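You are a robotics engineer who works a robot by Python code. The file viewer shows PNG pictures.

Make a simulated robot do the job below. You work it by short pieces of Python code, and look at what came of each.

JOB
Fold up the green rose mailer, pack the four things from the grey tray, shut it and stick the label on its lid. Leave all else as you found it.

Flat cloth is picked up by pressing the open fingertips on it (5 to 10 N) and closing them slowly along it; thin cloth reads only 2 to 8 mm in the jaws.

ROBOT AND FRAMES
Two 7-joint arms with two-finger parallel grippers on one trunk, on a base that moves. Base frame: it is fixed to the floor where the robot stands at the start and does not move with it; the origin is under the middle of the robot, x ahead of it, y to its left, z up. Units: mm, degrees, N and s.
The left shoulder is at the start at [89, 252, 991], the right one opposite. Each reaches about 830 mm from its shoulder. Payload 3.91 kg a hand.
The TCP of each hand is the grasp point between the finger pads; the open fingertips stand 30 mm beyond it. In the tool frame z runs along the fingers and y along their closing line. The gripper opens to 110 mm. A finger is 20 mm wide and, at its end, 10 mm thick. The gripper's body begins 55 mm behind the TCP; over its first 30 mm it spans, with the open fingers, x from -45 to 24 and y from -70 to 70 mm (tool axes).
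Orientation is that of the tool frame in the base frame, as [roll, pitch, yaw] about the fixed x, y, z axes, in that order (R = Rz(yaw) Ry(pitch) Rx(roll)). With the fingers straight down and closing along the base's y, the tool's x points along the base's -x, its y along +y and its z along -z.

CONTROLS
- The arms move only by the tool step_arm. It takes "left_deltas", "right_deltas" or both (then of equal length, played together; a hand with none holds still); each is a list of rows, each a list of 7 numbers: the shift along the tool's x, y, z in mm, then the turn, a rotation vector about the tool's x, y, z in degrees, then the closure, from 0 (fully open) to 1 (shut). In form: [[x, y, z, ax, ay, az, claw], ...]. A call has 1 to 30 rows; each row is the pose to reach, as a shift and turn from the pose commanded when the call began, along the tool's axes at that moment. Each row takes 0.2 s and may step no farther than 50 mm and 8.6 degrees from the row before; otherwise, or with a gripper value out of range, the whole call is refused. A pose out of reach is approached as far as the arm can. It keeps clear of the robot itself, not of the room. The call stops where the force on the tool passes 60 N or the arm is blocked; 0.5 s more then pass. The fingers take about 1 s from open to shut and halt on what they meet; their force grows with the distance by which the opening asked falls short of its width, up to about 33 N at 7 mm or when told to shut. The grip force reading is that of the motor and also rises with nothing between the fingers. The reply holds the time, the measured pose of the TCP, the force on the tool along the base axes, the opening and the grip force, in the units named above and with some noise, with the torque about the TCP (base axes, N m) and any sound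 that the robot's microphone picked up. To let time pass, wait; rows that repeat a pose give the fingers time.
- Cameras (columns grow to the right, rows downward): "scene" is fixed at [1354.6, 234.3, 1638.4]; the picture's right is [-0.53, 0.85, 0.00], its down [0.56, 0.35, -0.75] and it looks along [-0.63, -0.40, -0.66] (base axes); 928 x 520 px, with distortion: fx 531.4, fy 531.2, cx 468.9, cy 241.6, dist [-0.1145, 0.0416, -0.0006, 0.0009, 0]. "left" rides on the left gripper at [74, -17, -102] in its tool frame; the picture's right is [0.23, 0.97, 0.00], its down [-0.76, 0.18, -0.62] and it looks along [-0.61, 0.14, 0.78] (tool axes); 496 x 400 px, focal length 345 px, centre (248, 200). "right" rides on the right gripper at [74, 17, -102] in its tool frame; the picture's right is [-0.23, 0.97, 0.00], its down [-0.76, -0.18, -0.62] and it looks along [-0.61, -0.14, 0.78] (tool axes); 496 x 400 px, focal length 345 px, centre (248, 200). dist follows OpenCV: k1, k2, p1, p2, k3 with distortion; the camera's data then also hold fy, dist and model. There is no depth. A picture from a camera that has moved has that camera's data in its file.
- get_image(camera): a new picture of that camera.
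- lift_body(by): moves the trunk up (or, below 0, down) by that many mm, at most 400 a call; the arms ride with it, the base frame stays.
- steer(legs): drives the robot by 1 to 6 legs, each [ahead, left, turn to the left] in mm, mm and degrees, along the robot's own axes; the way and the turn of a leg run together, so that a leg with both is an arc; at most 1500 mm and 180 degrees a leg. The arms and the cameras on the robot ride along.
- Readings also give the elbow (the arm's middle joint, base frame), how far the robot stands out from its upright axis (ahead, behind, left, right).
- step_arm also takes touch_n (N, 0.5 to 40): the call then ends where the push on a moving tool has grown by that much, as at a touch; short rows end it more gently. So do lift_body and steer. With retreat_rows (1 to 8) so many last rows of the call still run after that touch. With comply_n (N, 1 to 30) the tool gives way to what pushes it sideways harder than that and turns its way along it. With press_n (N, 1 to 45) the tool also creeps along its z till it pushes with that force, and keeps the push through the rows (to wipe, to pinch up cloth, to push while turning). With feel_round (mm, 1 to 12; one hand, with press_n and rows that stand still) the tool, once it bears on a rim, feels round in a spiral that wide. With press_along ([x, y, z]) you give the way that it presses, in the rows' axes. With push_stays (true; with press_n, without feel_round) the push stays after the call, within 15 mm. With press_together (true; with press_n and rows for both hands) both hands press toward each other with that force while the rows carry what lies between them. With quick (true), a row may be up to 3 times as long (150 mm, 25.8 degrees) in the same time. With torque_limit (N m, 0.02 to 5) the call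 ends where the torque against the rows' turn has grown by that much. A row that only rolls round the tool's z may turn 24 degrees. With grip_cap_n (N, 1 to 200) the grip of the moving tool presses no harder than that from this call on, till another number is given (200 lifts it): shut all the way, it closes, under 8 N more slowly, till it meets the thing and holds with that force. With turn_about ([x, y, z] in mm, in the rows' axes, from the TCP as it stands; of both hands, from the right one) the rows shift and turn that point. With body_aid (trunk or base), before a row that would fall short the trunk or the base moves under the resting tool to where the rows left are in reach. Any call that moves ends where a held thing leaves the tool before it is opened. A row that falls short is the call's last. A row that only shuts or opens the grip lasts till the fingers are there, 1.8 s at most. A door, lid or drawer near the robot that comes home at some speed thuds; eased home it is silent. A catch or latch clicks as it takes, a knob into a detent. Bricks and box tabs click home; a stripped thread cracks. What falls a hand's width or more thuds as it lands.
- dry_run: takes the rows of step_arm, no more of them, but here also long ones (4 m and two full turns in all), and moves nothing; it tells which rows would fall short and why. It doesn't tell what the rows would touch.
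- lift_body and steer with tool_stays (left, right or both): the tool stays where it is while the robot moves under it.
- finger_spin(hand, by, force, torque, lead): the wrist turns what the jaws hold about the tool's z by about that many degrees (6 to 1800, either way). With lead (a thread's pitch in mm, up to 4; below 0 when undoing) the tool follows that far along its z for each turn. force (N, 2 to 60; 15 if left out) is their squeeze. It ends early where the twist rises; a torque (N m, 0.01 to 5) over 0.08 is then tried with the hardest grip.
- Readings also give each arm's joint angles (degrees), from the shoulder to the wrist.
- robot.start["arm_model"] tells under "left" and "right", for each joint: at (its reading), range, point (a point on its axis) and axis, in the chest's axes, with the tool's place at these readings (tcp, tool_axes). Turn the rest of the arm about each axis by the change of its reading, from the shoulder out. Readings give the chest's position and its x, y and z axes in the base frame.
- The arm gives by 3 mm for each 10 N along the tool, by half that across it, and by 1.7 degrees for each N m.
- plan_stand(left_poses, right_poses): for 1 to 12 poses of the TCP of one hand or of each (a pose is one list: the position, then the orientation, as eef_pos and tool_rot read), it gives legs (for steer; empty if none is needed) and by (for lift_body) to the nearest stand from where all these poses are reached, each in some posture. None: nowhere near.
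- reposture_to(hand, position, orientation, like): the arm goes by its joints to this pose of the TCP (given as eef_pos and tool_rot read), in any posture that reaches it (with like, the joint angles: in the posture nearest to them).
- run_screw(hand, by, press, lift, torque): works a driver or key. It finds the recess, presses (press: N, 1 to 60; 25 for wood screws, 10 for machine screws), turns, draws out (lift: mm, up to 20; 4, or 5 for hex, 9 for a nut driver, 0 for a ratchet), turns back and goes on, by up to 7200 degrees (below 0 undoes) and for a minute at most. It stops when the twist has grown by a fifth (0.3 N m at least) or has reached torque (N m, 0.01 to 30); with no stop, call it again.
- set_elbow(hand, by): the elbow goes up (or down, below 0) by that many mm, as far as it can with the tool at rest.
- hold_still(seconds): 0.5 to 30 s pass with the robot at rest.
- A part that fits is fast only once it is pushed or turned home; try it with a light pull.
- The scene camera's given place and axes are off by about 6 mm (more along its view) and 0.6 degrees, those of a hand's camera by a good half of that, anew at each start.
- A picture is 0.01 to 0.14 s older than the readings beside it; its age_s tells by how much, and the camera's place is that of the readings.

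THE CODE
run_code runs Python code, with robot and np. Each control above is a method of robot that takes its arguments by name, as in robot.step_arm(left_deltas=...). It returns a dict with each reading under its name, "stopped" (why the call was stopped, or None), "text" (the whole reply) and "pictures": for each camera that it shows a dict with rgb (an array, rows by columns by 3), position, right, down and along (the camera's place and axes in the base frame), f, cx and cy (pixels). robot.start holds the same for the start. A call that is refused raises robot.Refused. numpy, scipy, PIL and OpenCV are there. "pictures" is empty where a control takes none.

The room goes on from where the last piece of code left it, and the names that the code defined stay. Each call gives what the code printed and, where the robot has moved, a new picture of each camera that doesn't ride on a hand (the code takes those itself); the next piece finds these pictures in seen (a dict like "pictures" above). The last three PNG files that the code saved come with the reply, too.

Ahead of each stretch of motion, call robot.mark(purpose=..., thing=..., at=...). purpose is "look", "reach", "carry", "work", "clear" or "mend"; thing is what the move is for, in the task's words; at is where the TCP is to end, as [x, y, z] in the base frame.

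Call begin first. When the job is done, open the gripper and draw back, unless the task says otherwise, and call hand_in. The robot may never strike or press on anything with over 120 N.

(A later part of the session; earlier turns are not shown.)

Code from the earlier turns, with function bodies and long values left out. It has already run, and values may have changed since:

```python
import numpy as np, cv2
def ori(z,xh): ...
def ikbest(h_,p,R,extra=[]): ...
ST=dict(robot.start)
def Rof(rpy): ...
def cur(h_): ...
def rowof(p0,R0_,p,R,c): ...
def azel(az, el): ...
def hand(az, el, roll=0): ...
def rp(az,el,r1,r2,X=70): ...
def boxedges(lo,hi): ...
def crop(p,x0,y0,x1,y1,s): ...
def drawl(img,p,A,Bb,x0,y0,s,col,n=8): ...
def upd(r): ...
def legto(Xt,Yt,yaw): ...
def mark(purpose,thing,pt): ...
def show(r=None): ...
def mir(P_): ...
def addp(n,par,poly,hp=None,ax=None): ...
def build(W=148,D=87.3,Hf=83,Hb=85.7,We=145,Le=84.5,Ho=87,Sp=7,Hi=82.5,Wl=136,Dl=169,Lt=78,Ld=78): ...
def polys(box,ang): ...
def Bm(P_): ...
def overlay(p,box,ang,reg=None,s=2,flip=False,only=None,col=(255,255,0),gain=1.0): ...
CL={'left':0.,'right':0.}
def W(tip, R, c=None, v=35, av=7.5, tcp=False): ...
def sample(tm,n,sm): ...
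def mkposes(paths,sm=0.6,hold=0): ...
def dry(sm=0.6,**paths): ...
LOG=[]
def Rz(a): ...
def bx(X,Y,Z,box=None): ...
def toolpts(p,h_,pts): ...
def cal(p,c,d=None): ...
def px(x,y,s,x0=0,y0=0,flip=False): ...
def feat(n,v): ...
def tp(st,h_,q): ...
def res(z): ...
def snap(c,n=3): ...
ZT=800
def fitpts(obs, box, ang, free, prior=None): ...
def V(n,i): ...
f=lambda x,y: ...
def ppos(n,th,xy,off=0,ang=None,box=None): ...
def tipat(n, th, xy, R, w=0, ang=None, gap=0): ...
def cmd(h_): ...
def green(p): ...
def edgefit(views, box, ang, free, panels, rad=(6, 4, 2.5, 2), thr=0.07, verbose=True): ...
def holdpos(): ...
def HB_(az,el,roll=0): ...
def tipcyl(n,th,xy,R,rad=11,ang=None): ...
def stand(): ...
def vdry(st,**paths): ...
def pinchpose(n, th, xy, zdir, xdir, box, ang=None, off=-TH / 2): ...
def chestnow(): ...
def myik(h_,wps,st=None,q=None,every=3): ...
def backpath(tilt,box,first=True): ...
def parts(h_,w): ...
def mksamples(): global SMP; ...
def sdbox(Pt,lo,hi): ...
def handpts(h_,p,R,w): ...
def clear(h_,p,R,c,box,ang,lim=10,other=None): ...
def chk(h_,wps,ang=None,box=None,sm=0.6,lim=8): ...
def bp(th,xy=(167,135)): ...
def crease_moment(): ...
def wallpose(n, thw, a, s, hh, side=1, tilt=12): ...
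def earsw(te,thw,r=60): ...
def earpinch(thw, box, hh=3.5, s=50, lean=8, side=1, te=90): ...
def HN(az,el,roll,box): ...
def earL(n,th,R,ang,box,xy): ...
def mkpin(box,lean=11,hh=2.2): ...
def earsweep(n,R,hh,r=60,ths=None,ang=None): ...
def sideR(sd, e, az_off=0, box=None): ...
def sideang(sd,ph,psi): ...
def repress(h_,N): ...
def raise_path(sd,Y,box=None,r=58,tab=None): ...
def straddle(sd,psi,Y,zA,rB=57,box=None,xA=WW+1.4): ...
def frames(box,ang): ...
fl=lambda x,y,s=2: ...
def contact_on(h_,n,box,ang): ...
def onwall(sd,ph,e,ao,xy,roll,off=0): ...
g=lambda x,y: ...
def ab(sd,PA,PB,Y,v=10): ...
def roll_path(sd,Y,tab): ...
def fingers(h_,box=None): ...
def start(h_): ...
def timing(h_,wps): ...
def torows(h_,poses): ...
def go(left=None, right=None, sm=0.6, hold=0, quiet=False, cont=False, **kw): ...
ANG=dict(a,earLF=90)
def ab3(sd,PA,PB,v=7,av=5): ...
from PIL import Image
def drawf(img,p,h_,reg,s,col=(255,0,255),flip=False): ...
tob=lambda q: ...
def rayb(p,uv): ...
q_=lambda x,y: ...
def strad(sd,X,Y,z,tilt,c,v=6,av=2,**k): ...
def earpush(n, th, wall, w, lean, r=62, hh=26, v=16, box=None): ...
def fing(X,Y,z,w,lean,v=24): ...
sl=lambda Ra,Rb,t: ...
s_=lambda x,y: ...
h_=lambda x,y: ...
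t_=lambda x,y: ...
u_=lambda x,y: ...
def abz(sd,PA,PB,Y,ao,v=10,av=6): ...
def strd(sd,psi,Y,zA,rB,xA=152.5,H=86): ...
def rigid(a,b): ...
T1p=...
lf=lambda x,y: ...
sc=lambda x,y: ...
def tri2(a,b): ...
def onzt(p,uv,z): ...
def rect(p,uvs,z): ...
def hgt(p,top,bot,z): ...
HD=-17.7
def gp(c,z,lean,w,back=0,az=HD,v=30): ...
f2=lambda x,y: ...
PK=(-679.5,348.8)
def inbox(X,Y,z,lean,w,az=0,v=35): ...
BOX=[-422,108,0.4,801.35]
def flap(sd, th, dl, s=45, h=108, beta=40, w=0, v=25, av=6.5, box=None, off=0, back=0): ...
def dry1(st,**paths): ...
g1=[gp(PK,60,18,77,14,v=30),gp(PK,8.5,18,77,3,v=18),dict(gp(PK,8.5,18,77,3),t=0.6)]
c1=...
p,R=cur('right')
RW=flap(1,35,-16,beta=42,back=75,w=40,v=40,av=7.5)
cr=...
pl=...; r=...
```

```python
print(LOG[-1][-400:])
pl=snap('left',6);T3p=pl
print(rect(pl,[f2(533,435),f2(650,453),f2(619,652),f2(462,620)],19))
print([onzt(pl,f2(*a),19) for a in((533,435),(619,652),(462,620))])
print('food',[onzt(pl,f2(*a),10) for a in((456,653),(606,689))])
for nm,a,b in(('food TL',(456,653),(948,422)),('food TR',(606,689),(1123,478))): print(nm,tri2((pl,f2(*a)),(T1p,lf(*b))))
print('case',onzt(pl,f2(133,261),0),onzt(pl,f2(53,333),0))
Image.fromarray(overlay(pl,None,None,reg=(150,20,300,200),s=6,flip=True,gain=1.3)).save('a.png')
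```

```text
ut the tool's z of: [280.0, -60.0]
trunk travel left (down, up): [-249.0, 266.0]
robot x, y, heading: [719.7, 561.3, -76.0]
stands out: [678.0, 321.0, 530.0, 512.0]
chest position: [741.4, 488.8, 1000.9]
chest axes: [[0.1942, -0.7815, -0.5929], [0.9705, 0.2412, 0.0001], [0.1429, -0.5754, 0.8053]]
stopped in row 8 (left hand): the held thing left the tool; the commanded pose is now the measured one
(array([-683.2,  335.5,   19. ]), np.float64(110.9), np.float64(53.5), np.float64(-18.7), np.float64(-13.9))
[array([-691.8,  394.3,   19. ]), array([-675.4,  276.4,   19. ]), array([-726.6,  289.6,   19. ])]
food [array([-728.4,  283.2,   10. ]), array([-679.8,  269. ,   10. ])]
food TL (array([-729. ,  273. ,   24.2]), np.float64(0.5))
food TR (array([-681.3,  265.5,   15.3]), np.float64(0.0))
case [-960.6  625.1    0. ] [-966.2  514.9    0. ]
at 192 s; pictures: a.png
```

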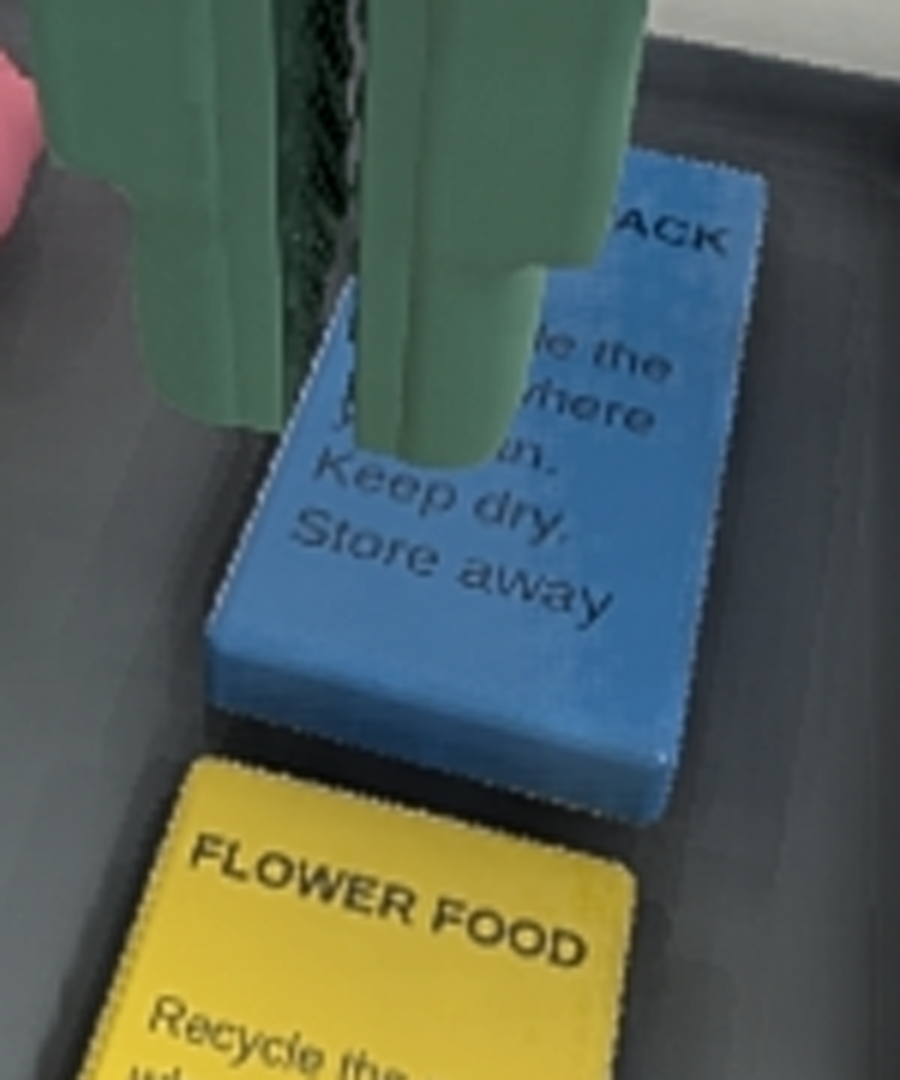

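```python
PK=(-683.8,335.5)
for lean in(10,12,14,16):
    g1=[gp(PK,55,lean,77,14,az=-16.5,v=30),gp(PK,13,lean,77,-1,az=-16.5,v=20)]
    if dry(left=g1+[gp(PK,3,lean,77,-1,az=-16.5)]): break
print(lean)
mark('mend','cool pack: grip anew',g1[-1]['p'])
r=go(left=g1,sm=0.4,quiet=True)
r=go(left=[gp(PK,2,lean,77,-1,az=-16.5,v=3)],touch_n=2.5)
p,R=cur('left');print('lowest corner z',(p+30*R[:,2])[2]-ZT-10*abs(R[2,0]))
```

```text
dry 6 left hand would fall short: row 6 (row 6: joint 7 at its end (1 is at the shoulder); short by 11.0 mm and 0.0 degrees; another posture of the arm reaches the last pose; with body_aid the robot looks for a place from which the rows are in reach)
dry 6 every row is in reach
12
STOPPED: stopped in row 4 (left hand): the force on the tool changed by as much as was asked; the commanded pose now lies on the row's line, as far along as the tool got
left tcp [-684.3  330.   835.9] tip [-682.6  335.9    6.5] z [ 0.06  0.2  -0.98] F [0.1 1.7 0.8] w 77.6 g 0.0 q [ 130   22  -93   47  -88   80 -172]
right tcp [-266.    84.6  949.2] tip [-266.1   84.7  119.2] z [-0.  0. -1.] F [-0.6 -0.2 -0.8] w 31.7 g 0.2 q [ 140   40  -82  106  -74  103 -106]
t 195.3 ["left joints allow a turn about the tool's z of: [0.0, -340.0]", "stopped in row 4 (left hand): the force on the tool changed by as much as was asked; the commanded pose now lies on the row's line, as far along as the tool got"]
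lowest corner z 4.489062545728919
at 195 s; pictures: scene
```

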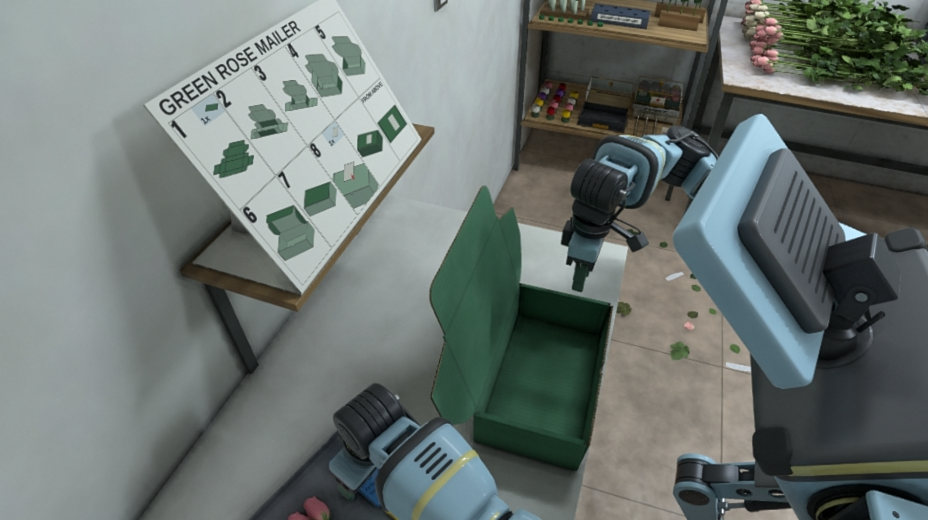

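```python
r=upd(robot.step_arm(left_deltas=[[0,0,0,0,0,0,1.0]],grip_cap_n=30));CL['left']=1.0;print(ST['left_width'],ST['left_grip_force'],ST['left_contact_force'])
pa=snap('left')
p,R=cur('left')
mark('carry','cool pack into the mailer',inbox(-78,0,6,12,None)['p'])
r=go(left=[dict(p=p+[-1,-4,22],R=R,c=1.0,v=11,av=5)],hold=2)
pb=snap('left')
Image.fromarray(np.hstack([overlay(q,None,None,reg=(130,0,380,260),s=3,flip=True,gain=1.2) for q in(pa,pb)])).save('a.png')
```

```text
54.7 32.9 [0.4, -0.5, -0.5]
left tcp [-684.9  327.4  857.7] tip [-683.3  333.3   28.3] z [ 0.06  0.19 -0.98] F [-0.2 -0.5 -0.3] w 54.7 g 33.3 q [ 132   23  -92   48  -88   82 -172]
right tcp [-266.1   84.8  949.2] tip [-266.1   84.9  119.2] z [-0.  0. -1.] F [-0.6 -0.7  0.8] w 31.7 g 0.1 q [ 140   40  -82  106  -74  103 -106]
t 197.2 ['left_mean force: [-0.11, 0.39, -0.87]', 'right_mean force: [-0.18, -0.07, -0.2]', "left joints allow a turn about the tool's z of: [0.0, -340.0]"]
at 197 s; pictures: scene, a.png
```

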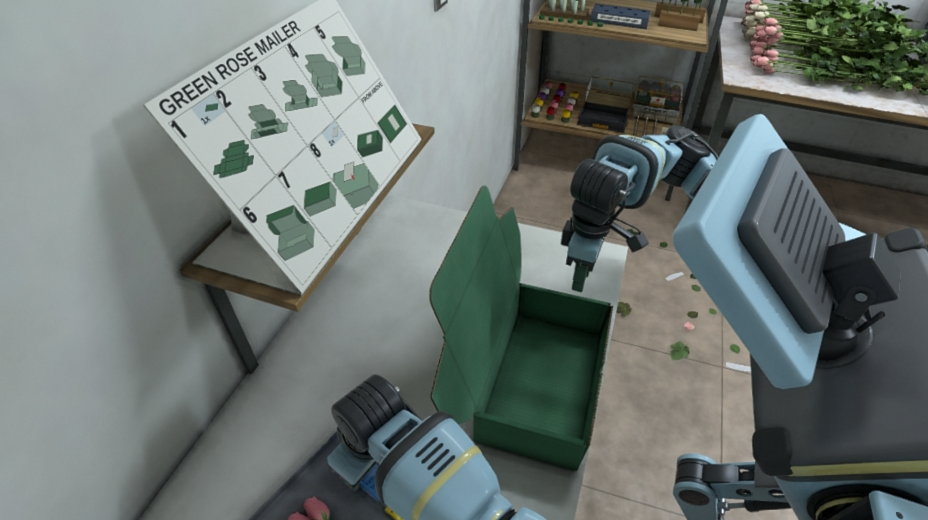

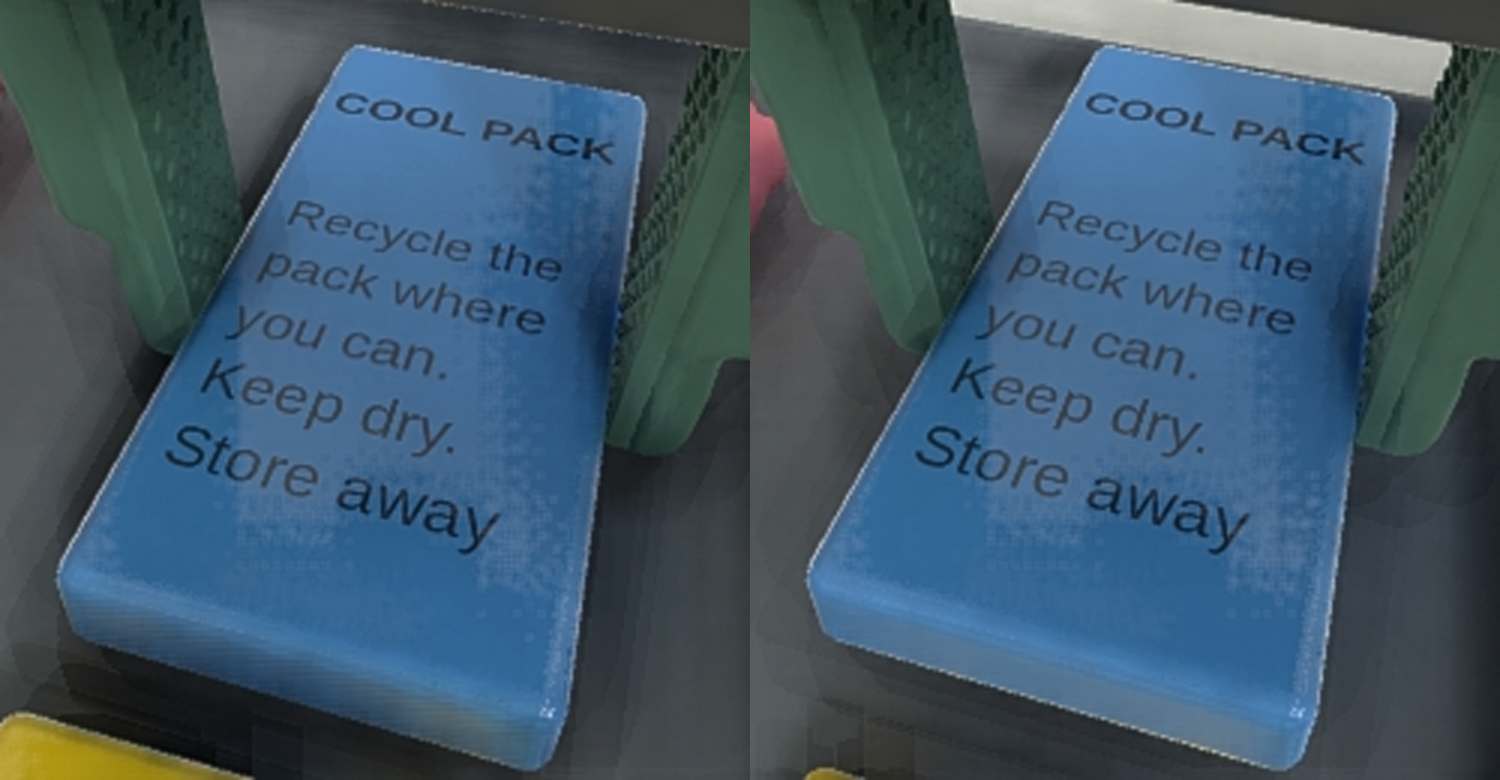

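```python
c1=[W(np.array([-698,300,55.]),hand(-15,78,180),None,v=22),W(np.array([-728,225,110.]),hand(-12,78,180),None,v=34),W(np.array([-695,120,135.]),hand(-6,78,180),None,v=38),inbox(-155,0,133,12,None,v=38),inbox(-82,0,102,12,None,v=32),inbox(-78,0,35,12,None,v=26),inbox(-78,0,8,12,None,v=11)]
cr=[inbox(200,-15,170,0,36,az=-45,v=45),RW]
chk('left',c1,lim=12)
if dry(left=c1,right=cr):
    mark('carry','cool pack into the mailer',c1[-1]['p'])
    r=go(left=c1,right=cr)
    pl=snap('left')
    Image.fromarray(overlay(pl,BOX,ANG,s=2,flip=True,gain=1.2,only=['base','front','back','inL'])).save('a.png')
```

```text
18 [-78.   0.   8.] {'fing:base': 5, 'body:earLF': 11, 'body:spL': 6, 'body:inL': 6, 'fing:table': 6}
dry 19 every row is in reach
left tcp [-500.6  100.2  837.4] tip [-500.6  106.5    8.1] z [-0.    0.21 -0.98] F [-0.  -0.5 -0.8] w 54.7 g 33.1 q [137  23 -97 107 -94  84 -96]
right tcp [-184.3  177.2 1077.1] tip [-202.8  183.6  254.4] z [-0.62  0.21 -0.76] F [1.  0.8 1.4] w 39.9 g 0.0 q [146  53 -80  82 -57  84 -12]
t 202.3 ["left joints allow a turn about the tool's z of: [70.0, -270.0]", "right joints allow a turn about the tool's z of: [190.0, -160.0]"]
at 202 s; pictures: scene, a.png
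```

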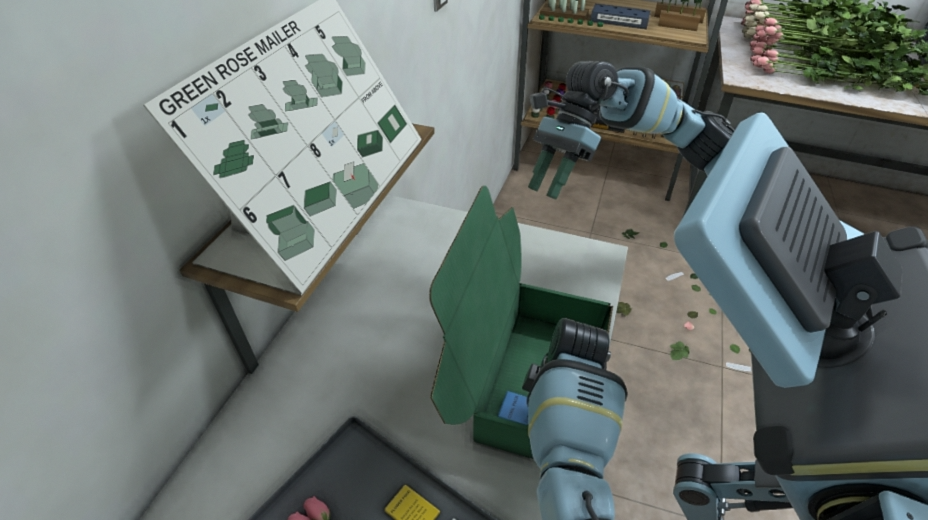

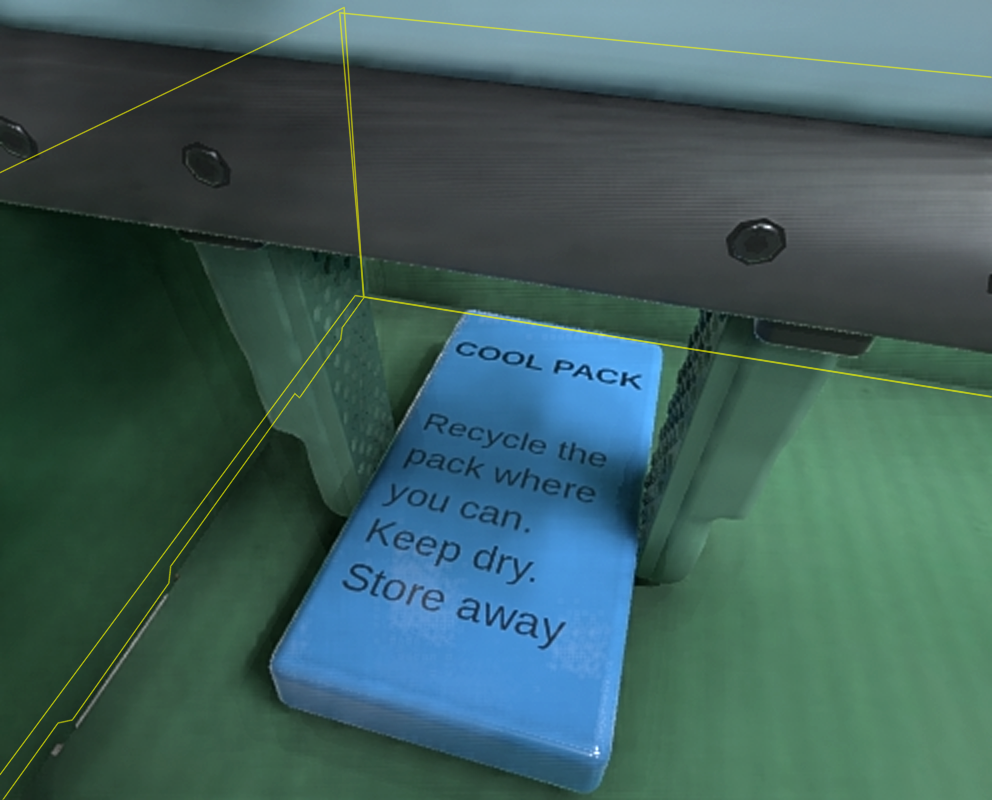

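```python
p,R=cur('left')
rel=[dict(p=p+[0,0,-2.6],R=R,c=1.0,v=4,av=5,t=1),dict(p=p+[0,0,-2.6],R=R,c=1-68/110,v=4,av=5,t=2.5)]
mark('clear','cool pack',p+[0,0,100])
CL['left']=1.0
r=upd(robot.step_arm(left_deltas=[list(R.T@[0,0,-2.6])+[0,0,0,1.0],list(R.T@[0,0,-2.6])+[0,0,0,1-68/110]]));CL['left']=1-68/110
FD=(-714.2,244.5)
t1=[inbox(-78,0,50,10,68,v=25),inbox(-84,0,106,8,70,v=34),inbox(-160,0,128,5,70,az=-4,v=42),W(np.array([-700,130,115.]),hand(-12,88,180),1-72/110,v=42),gp(FD,55,0,72,12,v=36),gp(FD,10,0,72,0,v=20)]
chk('left',t1,lim=12)
if dry(left=t1+[gp(FD,3,0,72)]):
    mark('reach','flower food',t1[-1]['p'])
    r=go(left=t1,quiet=True)
    pl=snap('left')
    if not r['stopped']: r=go(left=[gp(FD,1.5,0,72,v=2.5)],touch_n=2.5)
    Image.fromarray(overlay(snap('left'),None,None,s=2,flip=True,gain=1.2)).save('a.png')
```

```text
13 [-291.  139.   10.] {'fing:table': 10}
dry 15 every row is in reach
left tcp [-714.   244.5  835.1] tip [-714.   244.5    5.1] z [ 0.  0. -1.] F [0.4 0.  2. ] w 71.0 g 0.0 q [ 131   34  -93   68  -86   92 -164]
right tcp [-185.2  177.3 1079.3] tip [-203.7  183.7  256.6] z [-0.62  0.21 -0.76] F [ 0.3  0.1 -0.3] w 39.9 g 0.2 q [148  52 -81  82 -56  84 -12]
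t 207.1 ["left joints allow a turn about the tool's z of: [0.0, -340.0]"]
at 207 s; pictures: scene, a.png
```

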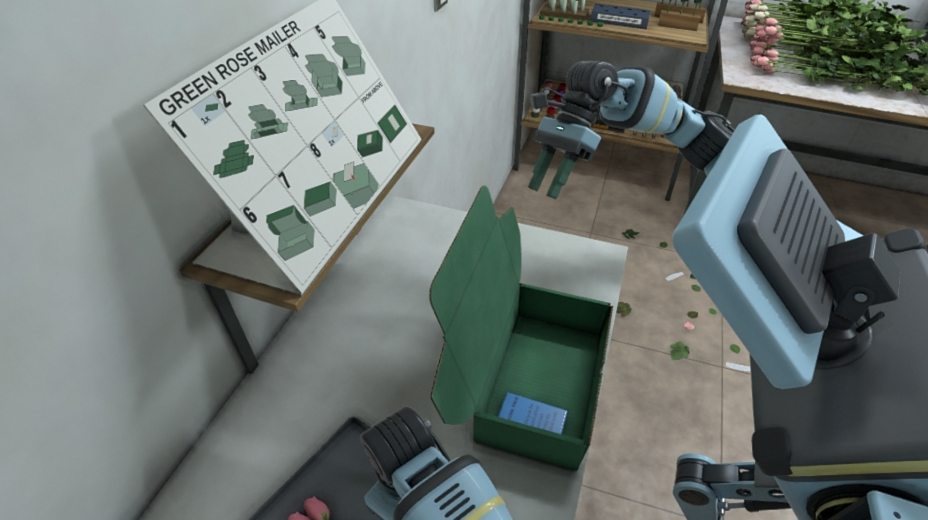

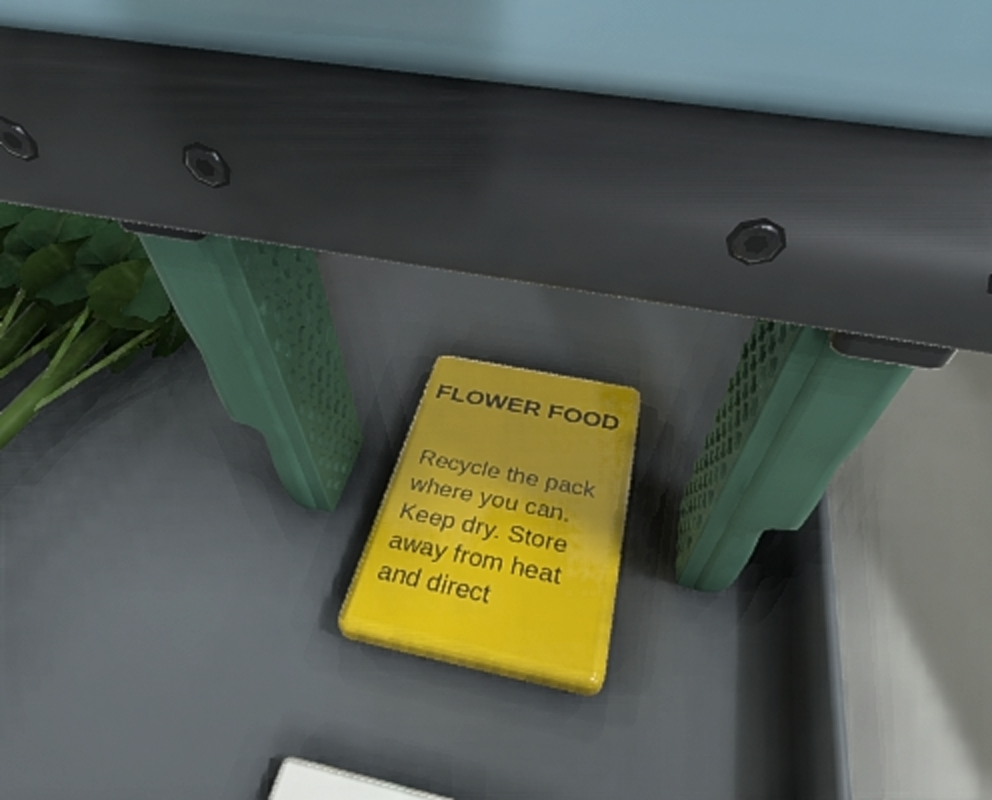

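```python
r=upd(robot.step_arm(left_deltas=[[0,0,0,0,0,0,1.0]],grip_cap_n=22));CL['left']=1.0;print(ST['left_width'],ST['left_grip_force'],ST['left_mean force'],cur('left')[0])
pa=snap('left')
p,R=cur('left')
mark('carry','flower food into the mailer',inbox(-5,0,4,0,None)['p'])
r=go(left=[dict(p=p+[0,-3,22],R=R,c=1.0,v=11,av=5)])
pb=snap('left')
Image.fromarray(np.hstack([overlay(q,None,None,reg=(130,0,380,260),s=3,flip=True,gain=1.2) for q in(pa,pb)])).save('a.png')
```

```text
41.8 16.4 [-0.1, 0.12, 2.53] [-713.60428594  244.46393004  835.        ]
left tcp [-715.6  240.5  853.8] tip [-715.6  240.5   23.8] z [-0.  0. -1.] F [ 0.3  0.  -0.5] w 41.0 g 17.4 q [ 134   35  -94   69  -84   93 -164]
right tcp [-185.3  177.4 1079.5] tip [-203.9  183.9  256.8] z [-0.62  0.21 -0.76] F [-0.6  0.1 -0.1] w 39.9 g 0.1 q [148  52 -81  82 -56  84 -12]
t 209.8 ["left joints allow a turn about the tool's z of: [0.0, -340.0]"]
at 210 s; pictures: scene, a.png
```

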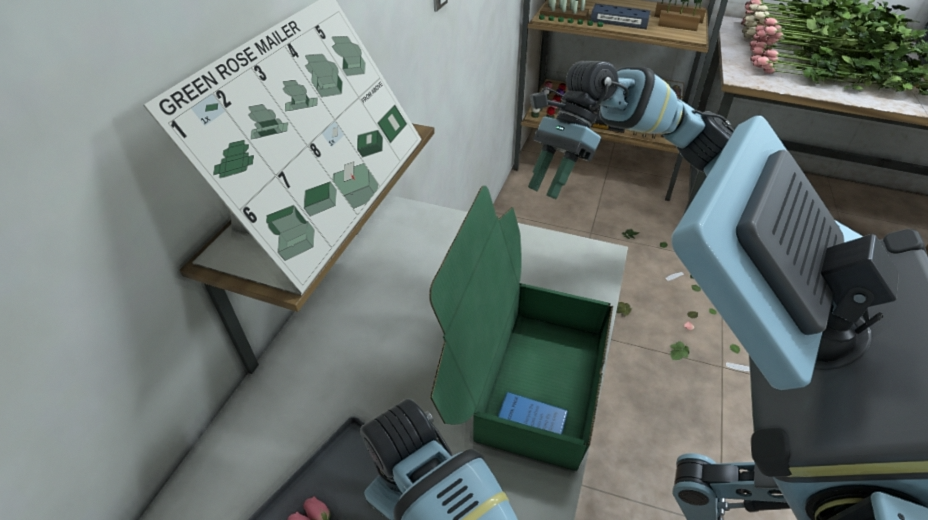

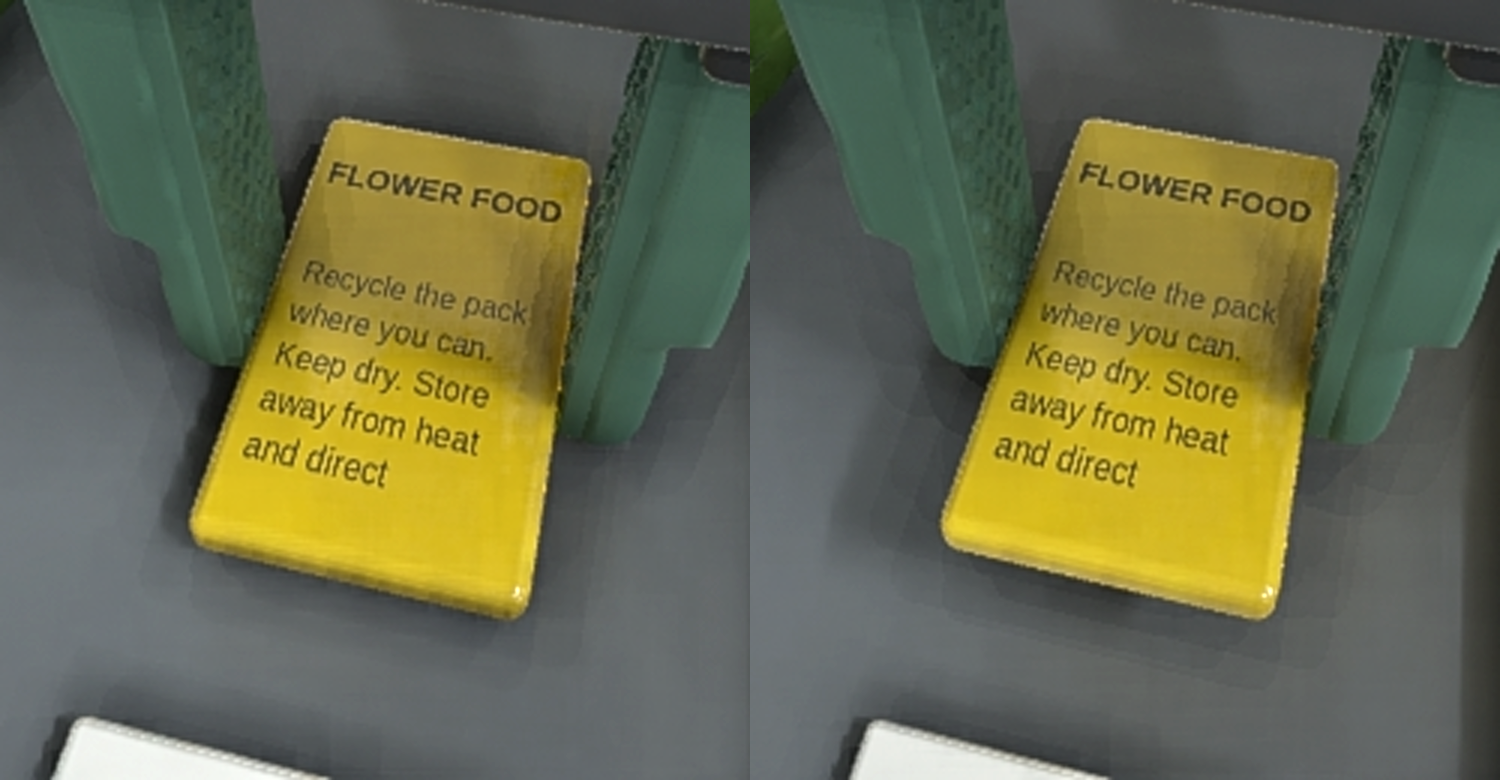

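```python
c2=[W(np.array([-720,215,65.]),hand(-15,90,180),None,v=26),W(np.array([-700,125,118.]),hand(-9,90,180),None,v=38),inbox(-150,0,128,0,None,az=-2,v=42),inbox(-15,0,105,0,None,v=42),inbox(0,0,35,0,None,v=28),inbox(0,0,4.5,0,None,v=12),dict(inbox(0,0,4.5,0,None),t=.5)]
chk('left',c2,lim=12)
if dry(left=c2):
    r=go(left=c2)
    pl=snap('left')
    Image.fromarray(overlay(pl,None,ANG,s=2,flip=True,gain=1.2)).save('a.png')
```

```text
15 [-0.  0. 11.] {'fing:base': 10, 'fing:table': 11}
16 [-0.  0.  5.] {'fing:base': 3, 'fing:table': 5}
dry 17 every row is in reach
left tcp [-422.   108.1  834. ] tip [-421.9  108.1    4. ] z [ 0. -0. -1.] F [-0.2 -0.1  0.5] w 41.0 g 17.0 q [ 134    8  -95   86  -82   86 -103]
right tcp [-185.3  177.4 1079.2] tip [-203.8  183.8  256.5] z [-0.62  0.21 -0.76] F [-0.1 -0.9 -0.1] w 39.9 g 0.0 q [147  53 -81  82 -56  83 -12]
t 213.5 ["left joints allow a turn about the tool's z of: [70.0, -300.0]"]
at 214 s; pictures: scene, a.png
```

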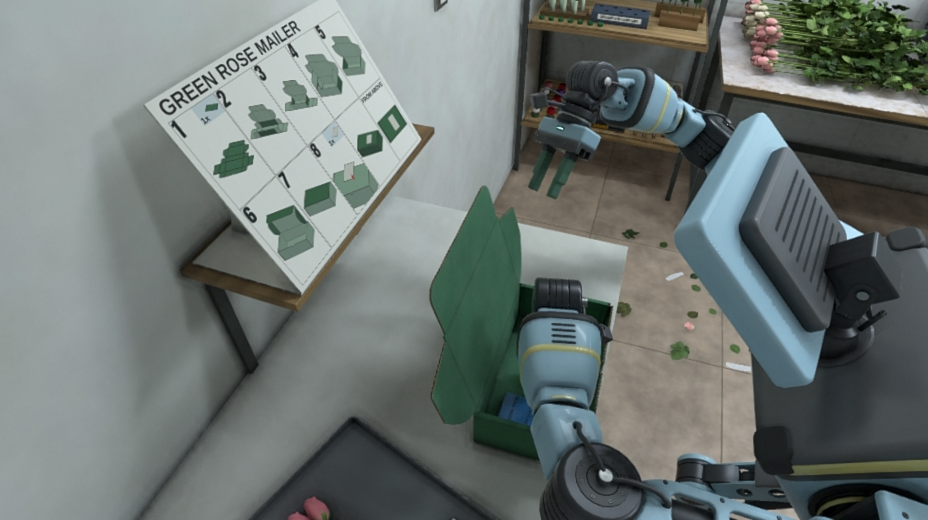

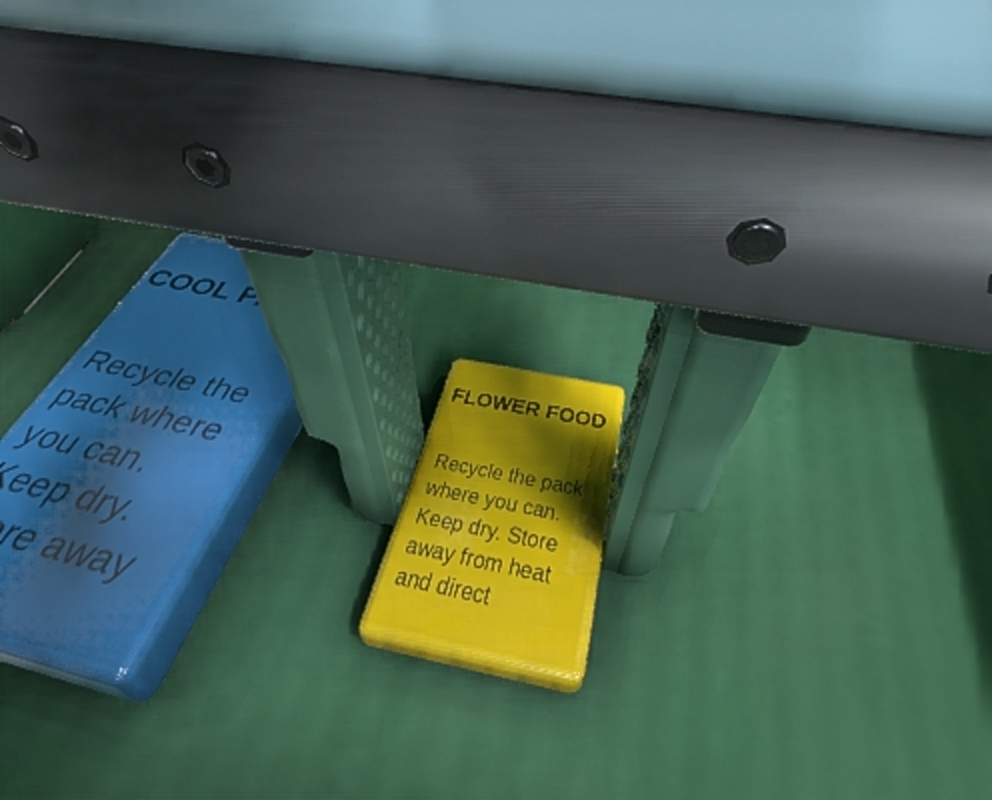

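```python
p,R=cur('left')
mark('clear','flower food',p+[0,0,100])
r=upd(robot.step_arm(left_deltas=[[0,0,0,0,0,0,1-63/110]]));CL['left']=1-63/110
CR=(-741.8,152)
t2=[inbox(0,0,50,0,63,v=25),inbox(-15,0,106,0,66,v=34),inbox(-160,0,126,0,74,az=-4,v=44),W(np.array([-700,125,108.]),hand(-13,90,180),1-78/110,v=42),gp(CR,50,0,78,3,v=34),gp(CR,10,0,78,0,v=20)]
chk('left',t2,lim=9)
if dry(left=t2+[gp(CR,3,0,78)]):
    mark('reach','rose care card',t2[-1]['p'])
    r=go(left=t2,quiet=True)
    if not r['stopped']: r=go(left=[gp(CR,1,0,78,v=2.5)],touch_n=2.5)
    Image.fromarray(overlay(snap('left'),None,None,s=2,flip=True,gain=1.0)).save('a.png')
```

```text
dry 15 every row is in reach
STOPPED: stopped in row 4 (left hand): the force on the tool changed by as much as was asked; the commanded pose now lies on the row's line, as far along as the tool got
left tcp [-744.3  153.7  834.2] tip [-744.2  153.8    4.2] z [ 0.  0. -1.] F [-0.9 -0.2 -0.4] w 77.9 g 0.0 q [ 132   51  -93   96  -86   91 -154]
right tcp [-184.7  178.4 1077.1] tip [-203.2  184.9  254.4] z [-0.62  0.22 -0.76] F [-0.6 -0.1 -0.6] w 39.9 g 0.1 q [147  53 -81  82 -56  83 -12]
t 218.9 ["left joints allow a turn about the tool's z of: [10.0, -320.0]", "stopped in row 4 (left hand): the force on the tool changed by as much as was asked; the commanded pose now lies on the row's line, as far along as the tool got"]
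at 219 s; pictures: scene, a.png
```

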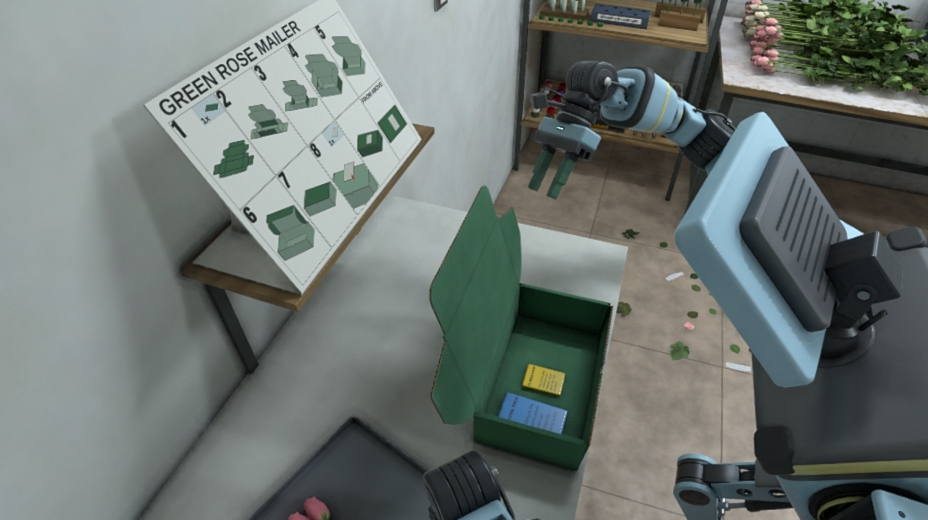

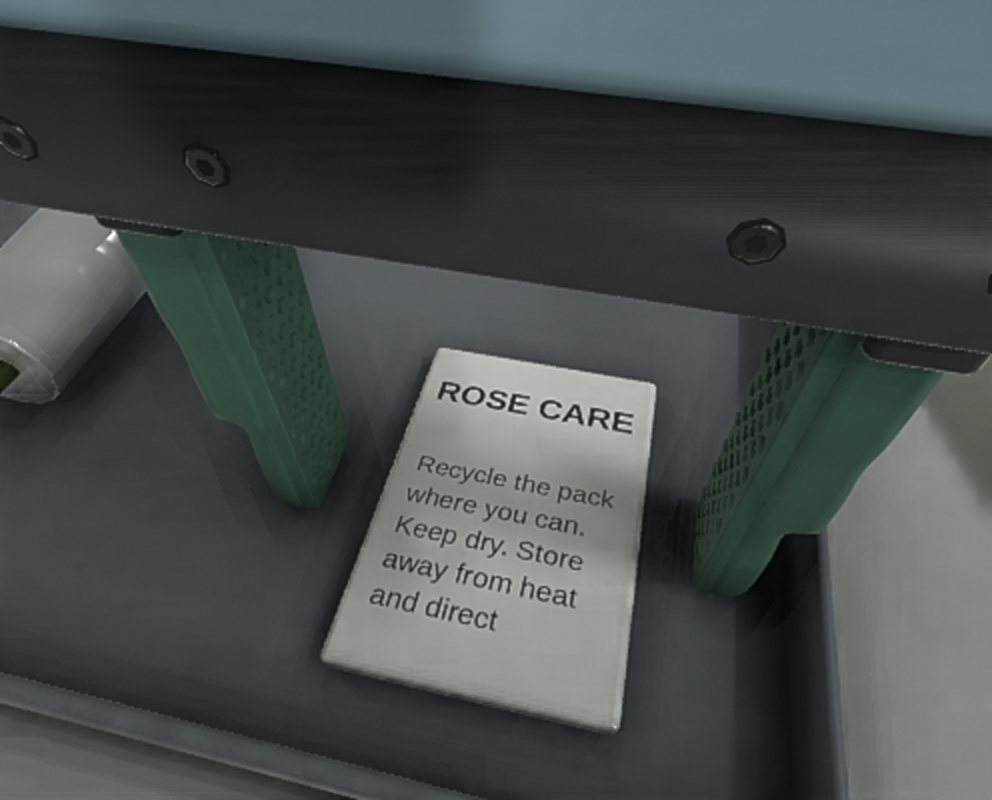

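```python
r=upd(robot.step_arm(left_deltas=[[0,0,0.7,0,0,0,CL['left']],[0,0,0.7,0,0,0,1.0]],grip_cap_n=16));CL['left']=1.0;print(ST['left_width'],ST['left_grip_force'],ST['left_contact_force'],cur('left')[0])
pa=snap('left')
p,R=cur('left')
mark('carry','rose care card into the mailer',inbox(72,0,4,0,None)['p'])
r=go(left=[dict(p=p+[2,-1,24],R=R,c=1.0,v=11,av=5)])
pb=snap('left')
Image.fromarray(np.hstack([overlay(q,None,None,reg=(130,0,380,260),s=3,flip=True,gain=1.0) for q in(pa,pb)])).save('a.png')
```

```text
54.2 14.5 [-0.3, -0.2, 1.6] [-742.29814037  153.77968269  834.        ]
left tcp [-741.   151.5  857.9] tip [-741.   151.6   27.9] z [ 0.  0. -1.] F [-0.6  0.4 -1.2] w 54.2 g 14.7 q [ 134   51  -92   95  -85   94 -153]
right tcp [-185.1  178.2 1078.4] tip [-203.5  184.7  255.7] z [-0.62  0.22 -0.76] F [ 0.3  0.1 -0.4] w 39.9 g 0.1 q [148  53 -81  82 -56  83 -12]
t 221.7 ["left joints allow a turn about the tool's z of: [10.0, -320.0]"]
at 222 s; pictures: scene, a.png
```

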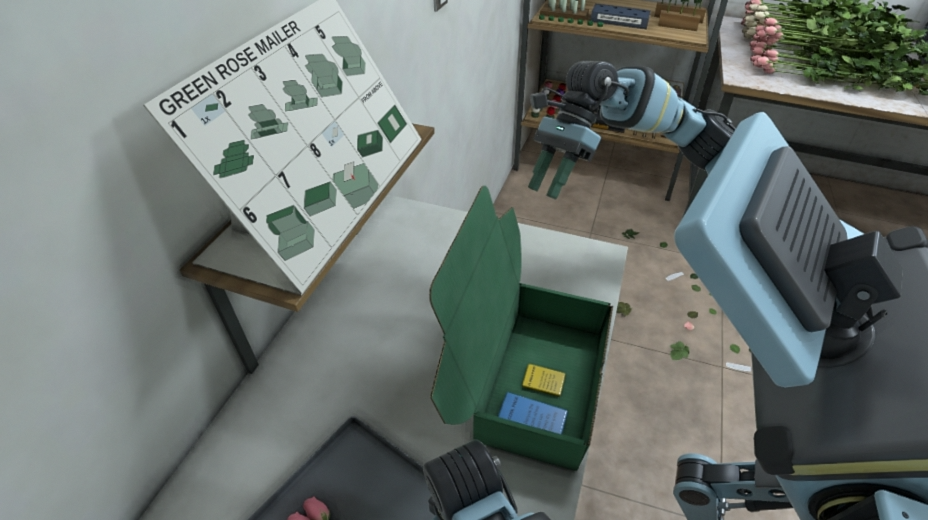

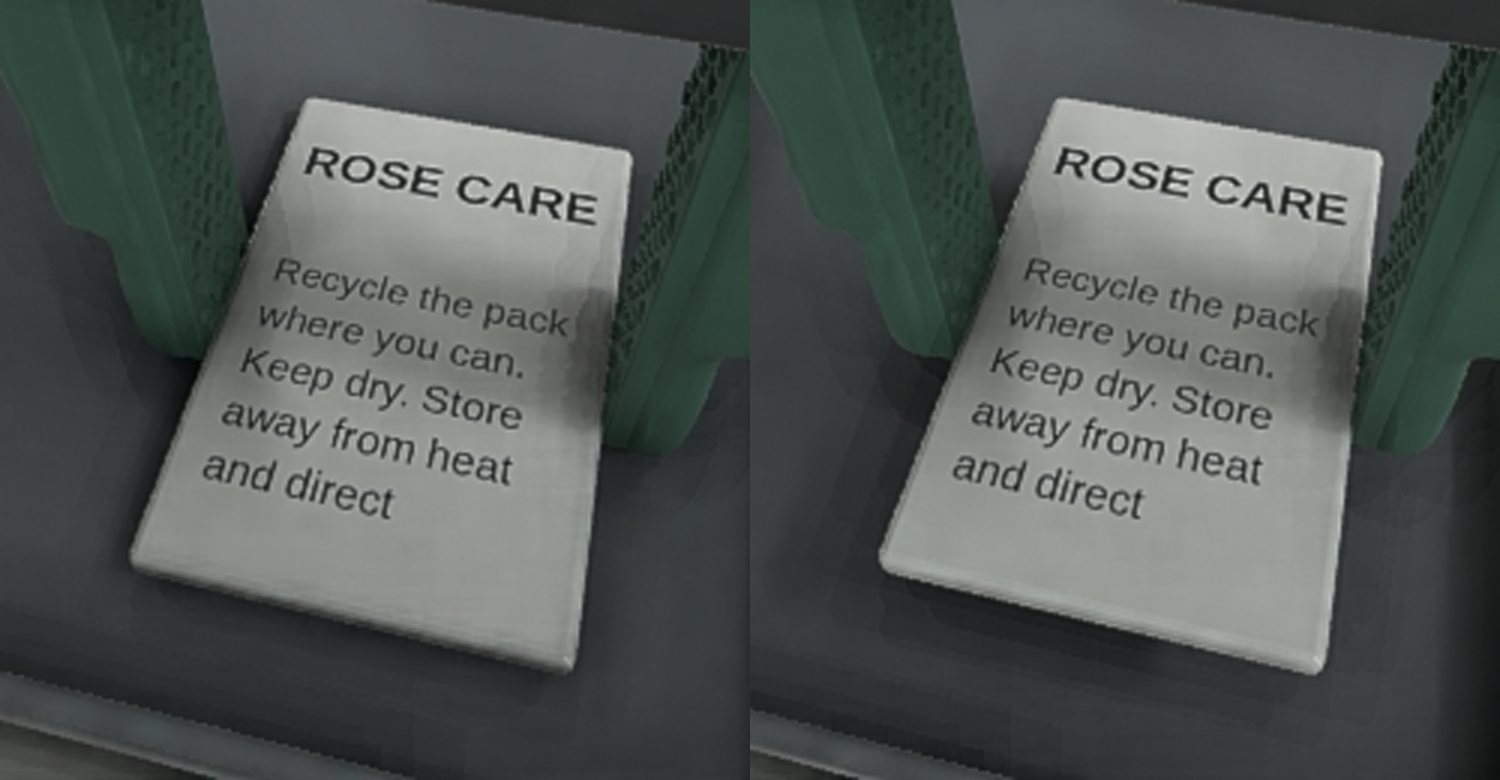

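```python
c3=[W(np.array([-725,140,72.]),hand(-15,90,180),None,v=24),W(np.array([-670,118,118.]),hand(-9,90,180),None,v=34),inbox(-140,0,128,0,None,az=-2,v=38),inbox(20,0,118,0,None,v=40),inbox(70,0,95,0,None,v=34),inbox(75,0,35,0,None,v=26),inbox(75,0,4.5,0,None,v=12),dict(inbox(75,0,4.5,0,None),t=.5)]
chk('left',c3,lim=12)
if dry(left=c3):
    r=go(left=c3)
    pl=snap('left')
    Image.fromarray(overlay(pl,None,ANG,s=2,flip=True,gain=1.1)).save('a.png')
```

```text
17 [75.  0. 11.] {'fing:base': 9, 'fing:table': 11}
18 [75.  0.  5.] {'fing:base': 3, 'body:spR': 10, 'body:inR': 10, 'fing:table': 5}
dry 19 every row is in reach
left tcp [-348.1  109.5  833.3] tip [-348.1  109.4    3.3] z [ 0. -0. -1.] F [ 1.1 -0.2  1.6] w 54.2 g 15.1 q [ 134   -4  -95   73  -81   87 -103]
right tcp [-185.   178.1 1078.5] tip [-203.5  184.6  255.8] z [-0.62  0.22 -0.76] F [-0.4 -0.4  0.7] w 39.9 g 0.1 q [148  53 -81  82 -56  83 -12]
t 225.7 ["left joints allow a turn about the tool's z of: [70.0, -280.0]"]
at 226 s; pictures: scene, a.png
```

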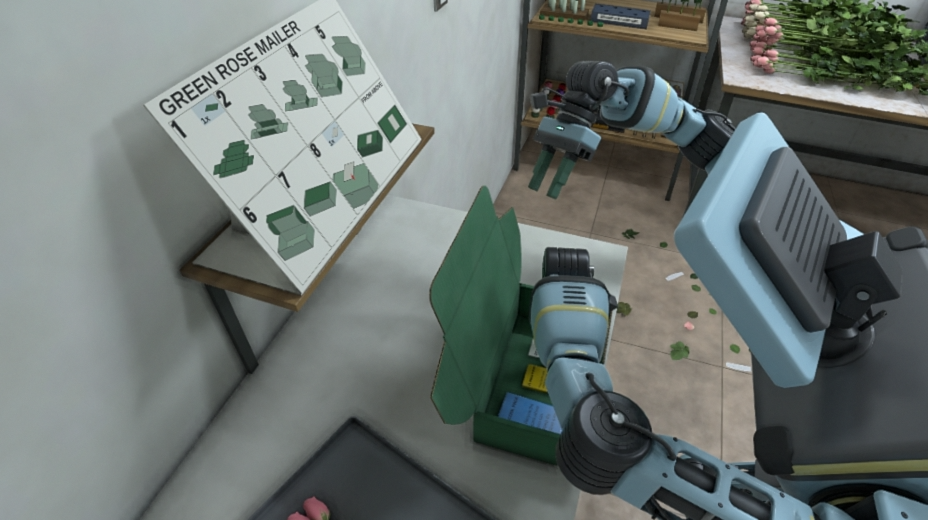

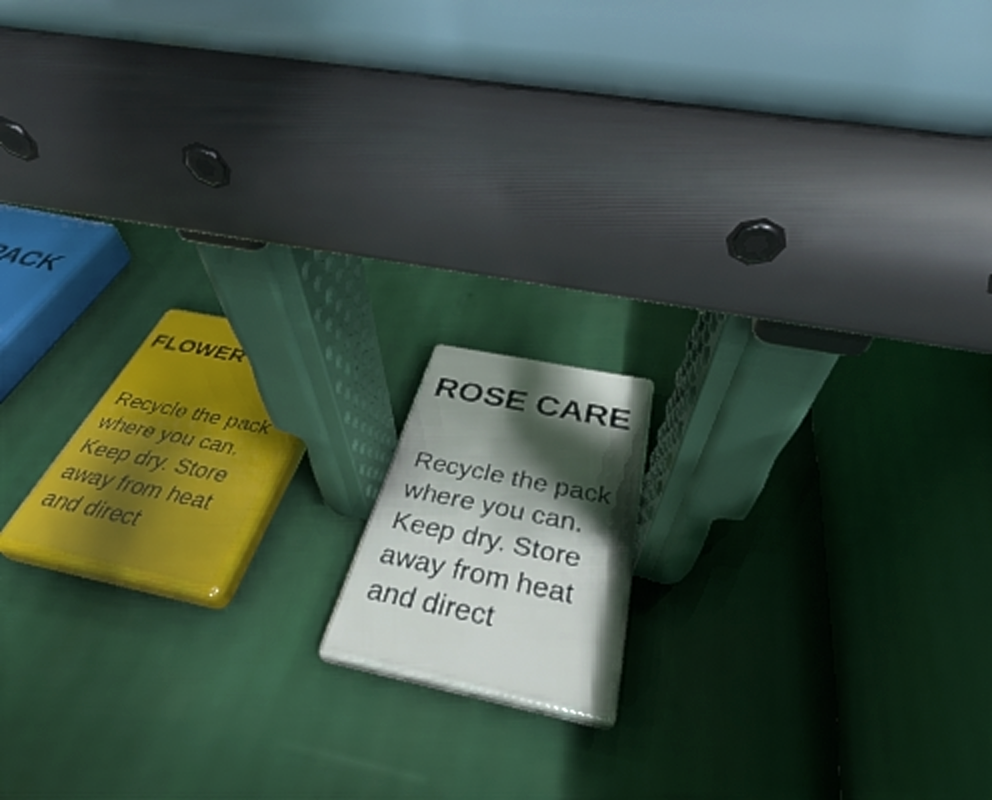

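```python
p,R=cur('left')
mark('clear','rose care card',p+[0,0,100])
r=upd(robot.step_arm(left_deltas=[[0,0,0,0,0,0,1-66/110]]));CL['left']=1-66/110
LK=W(np.array([-800,200,190.]),hand(38,68,180),1-80/110,v=45)
t3=[inbox(75,0,50,0,66,v=25),inbox(60,0,108,0,68,v=34),inbox(-130,-5,140,5,74,az=14,v=45),W(np.array([-700,125,170.]),hand(28,76,180),1-80/110,v=45),LK]
chk('left',t3,lim=9)
RS=np.array([-849,219.])+Rz(HD)[:2,:2]@[0,10]
def rose(z,w,c=RS,az=HD+180,v=30): return W(np.array([c[0],c[1],z]),hand(az,90,180),None if w is None else 1-w/110,v=v)
t4=[W(np.array([-835,220,120.]),hand(105,84,180),1-66/110,v=40),rose(55,62),rose(8,60,v=20)]
print(dry(left=t3+t4))
if dry(left=t3):
    mark('reach','roses',t4[-1]['p'])
    r=go(left=t3)
    T4p=snap('left',6)
    Image.fromarray(overlay(T4p,None,None,s=2,flip=True,gain=1.3)).save('a.png')
```

```text
dry 34 every row is in reach
True
dry 14 every row is in reach
left tcp [-792.9  192.6 1020.2] tip [-799.7  201.3  192.3] z [-0.23  0.29 -0.93] F [ 0.5 -0.1  0.2] w 79.4 g 0.1 q [ 153   48  -94   88  -94  102 -106]
right tcp [-185.   178.3 1078.3] tip [-203.5  184.8  255.6] z [-0.62  0.22 -0.76] F [-0.6  0.7  0.2] w 39.9 g 0.1 q [147  53 -81  82 -56  83 -12]
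t 229.5 ["left joints allow a turn about the tool's z of: [60.0, -280.0]"]
at 229 s; pictures: scene, a.png
```

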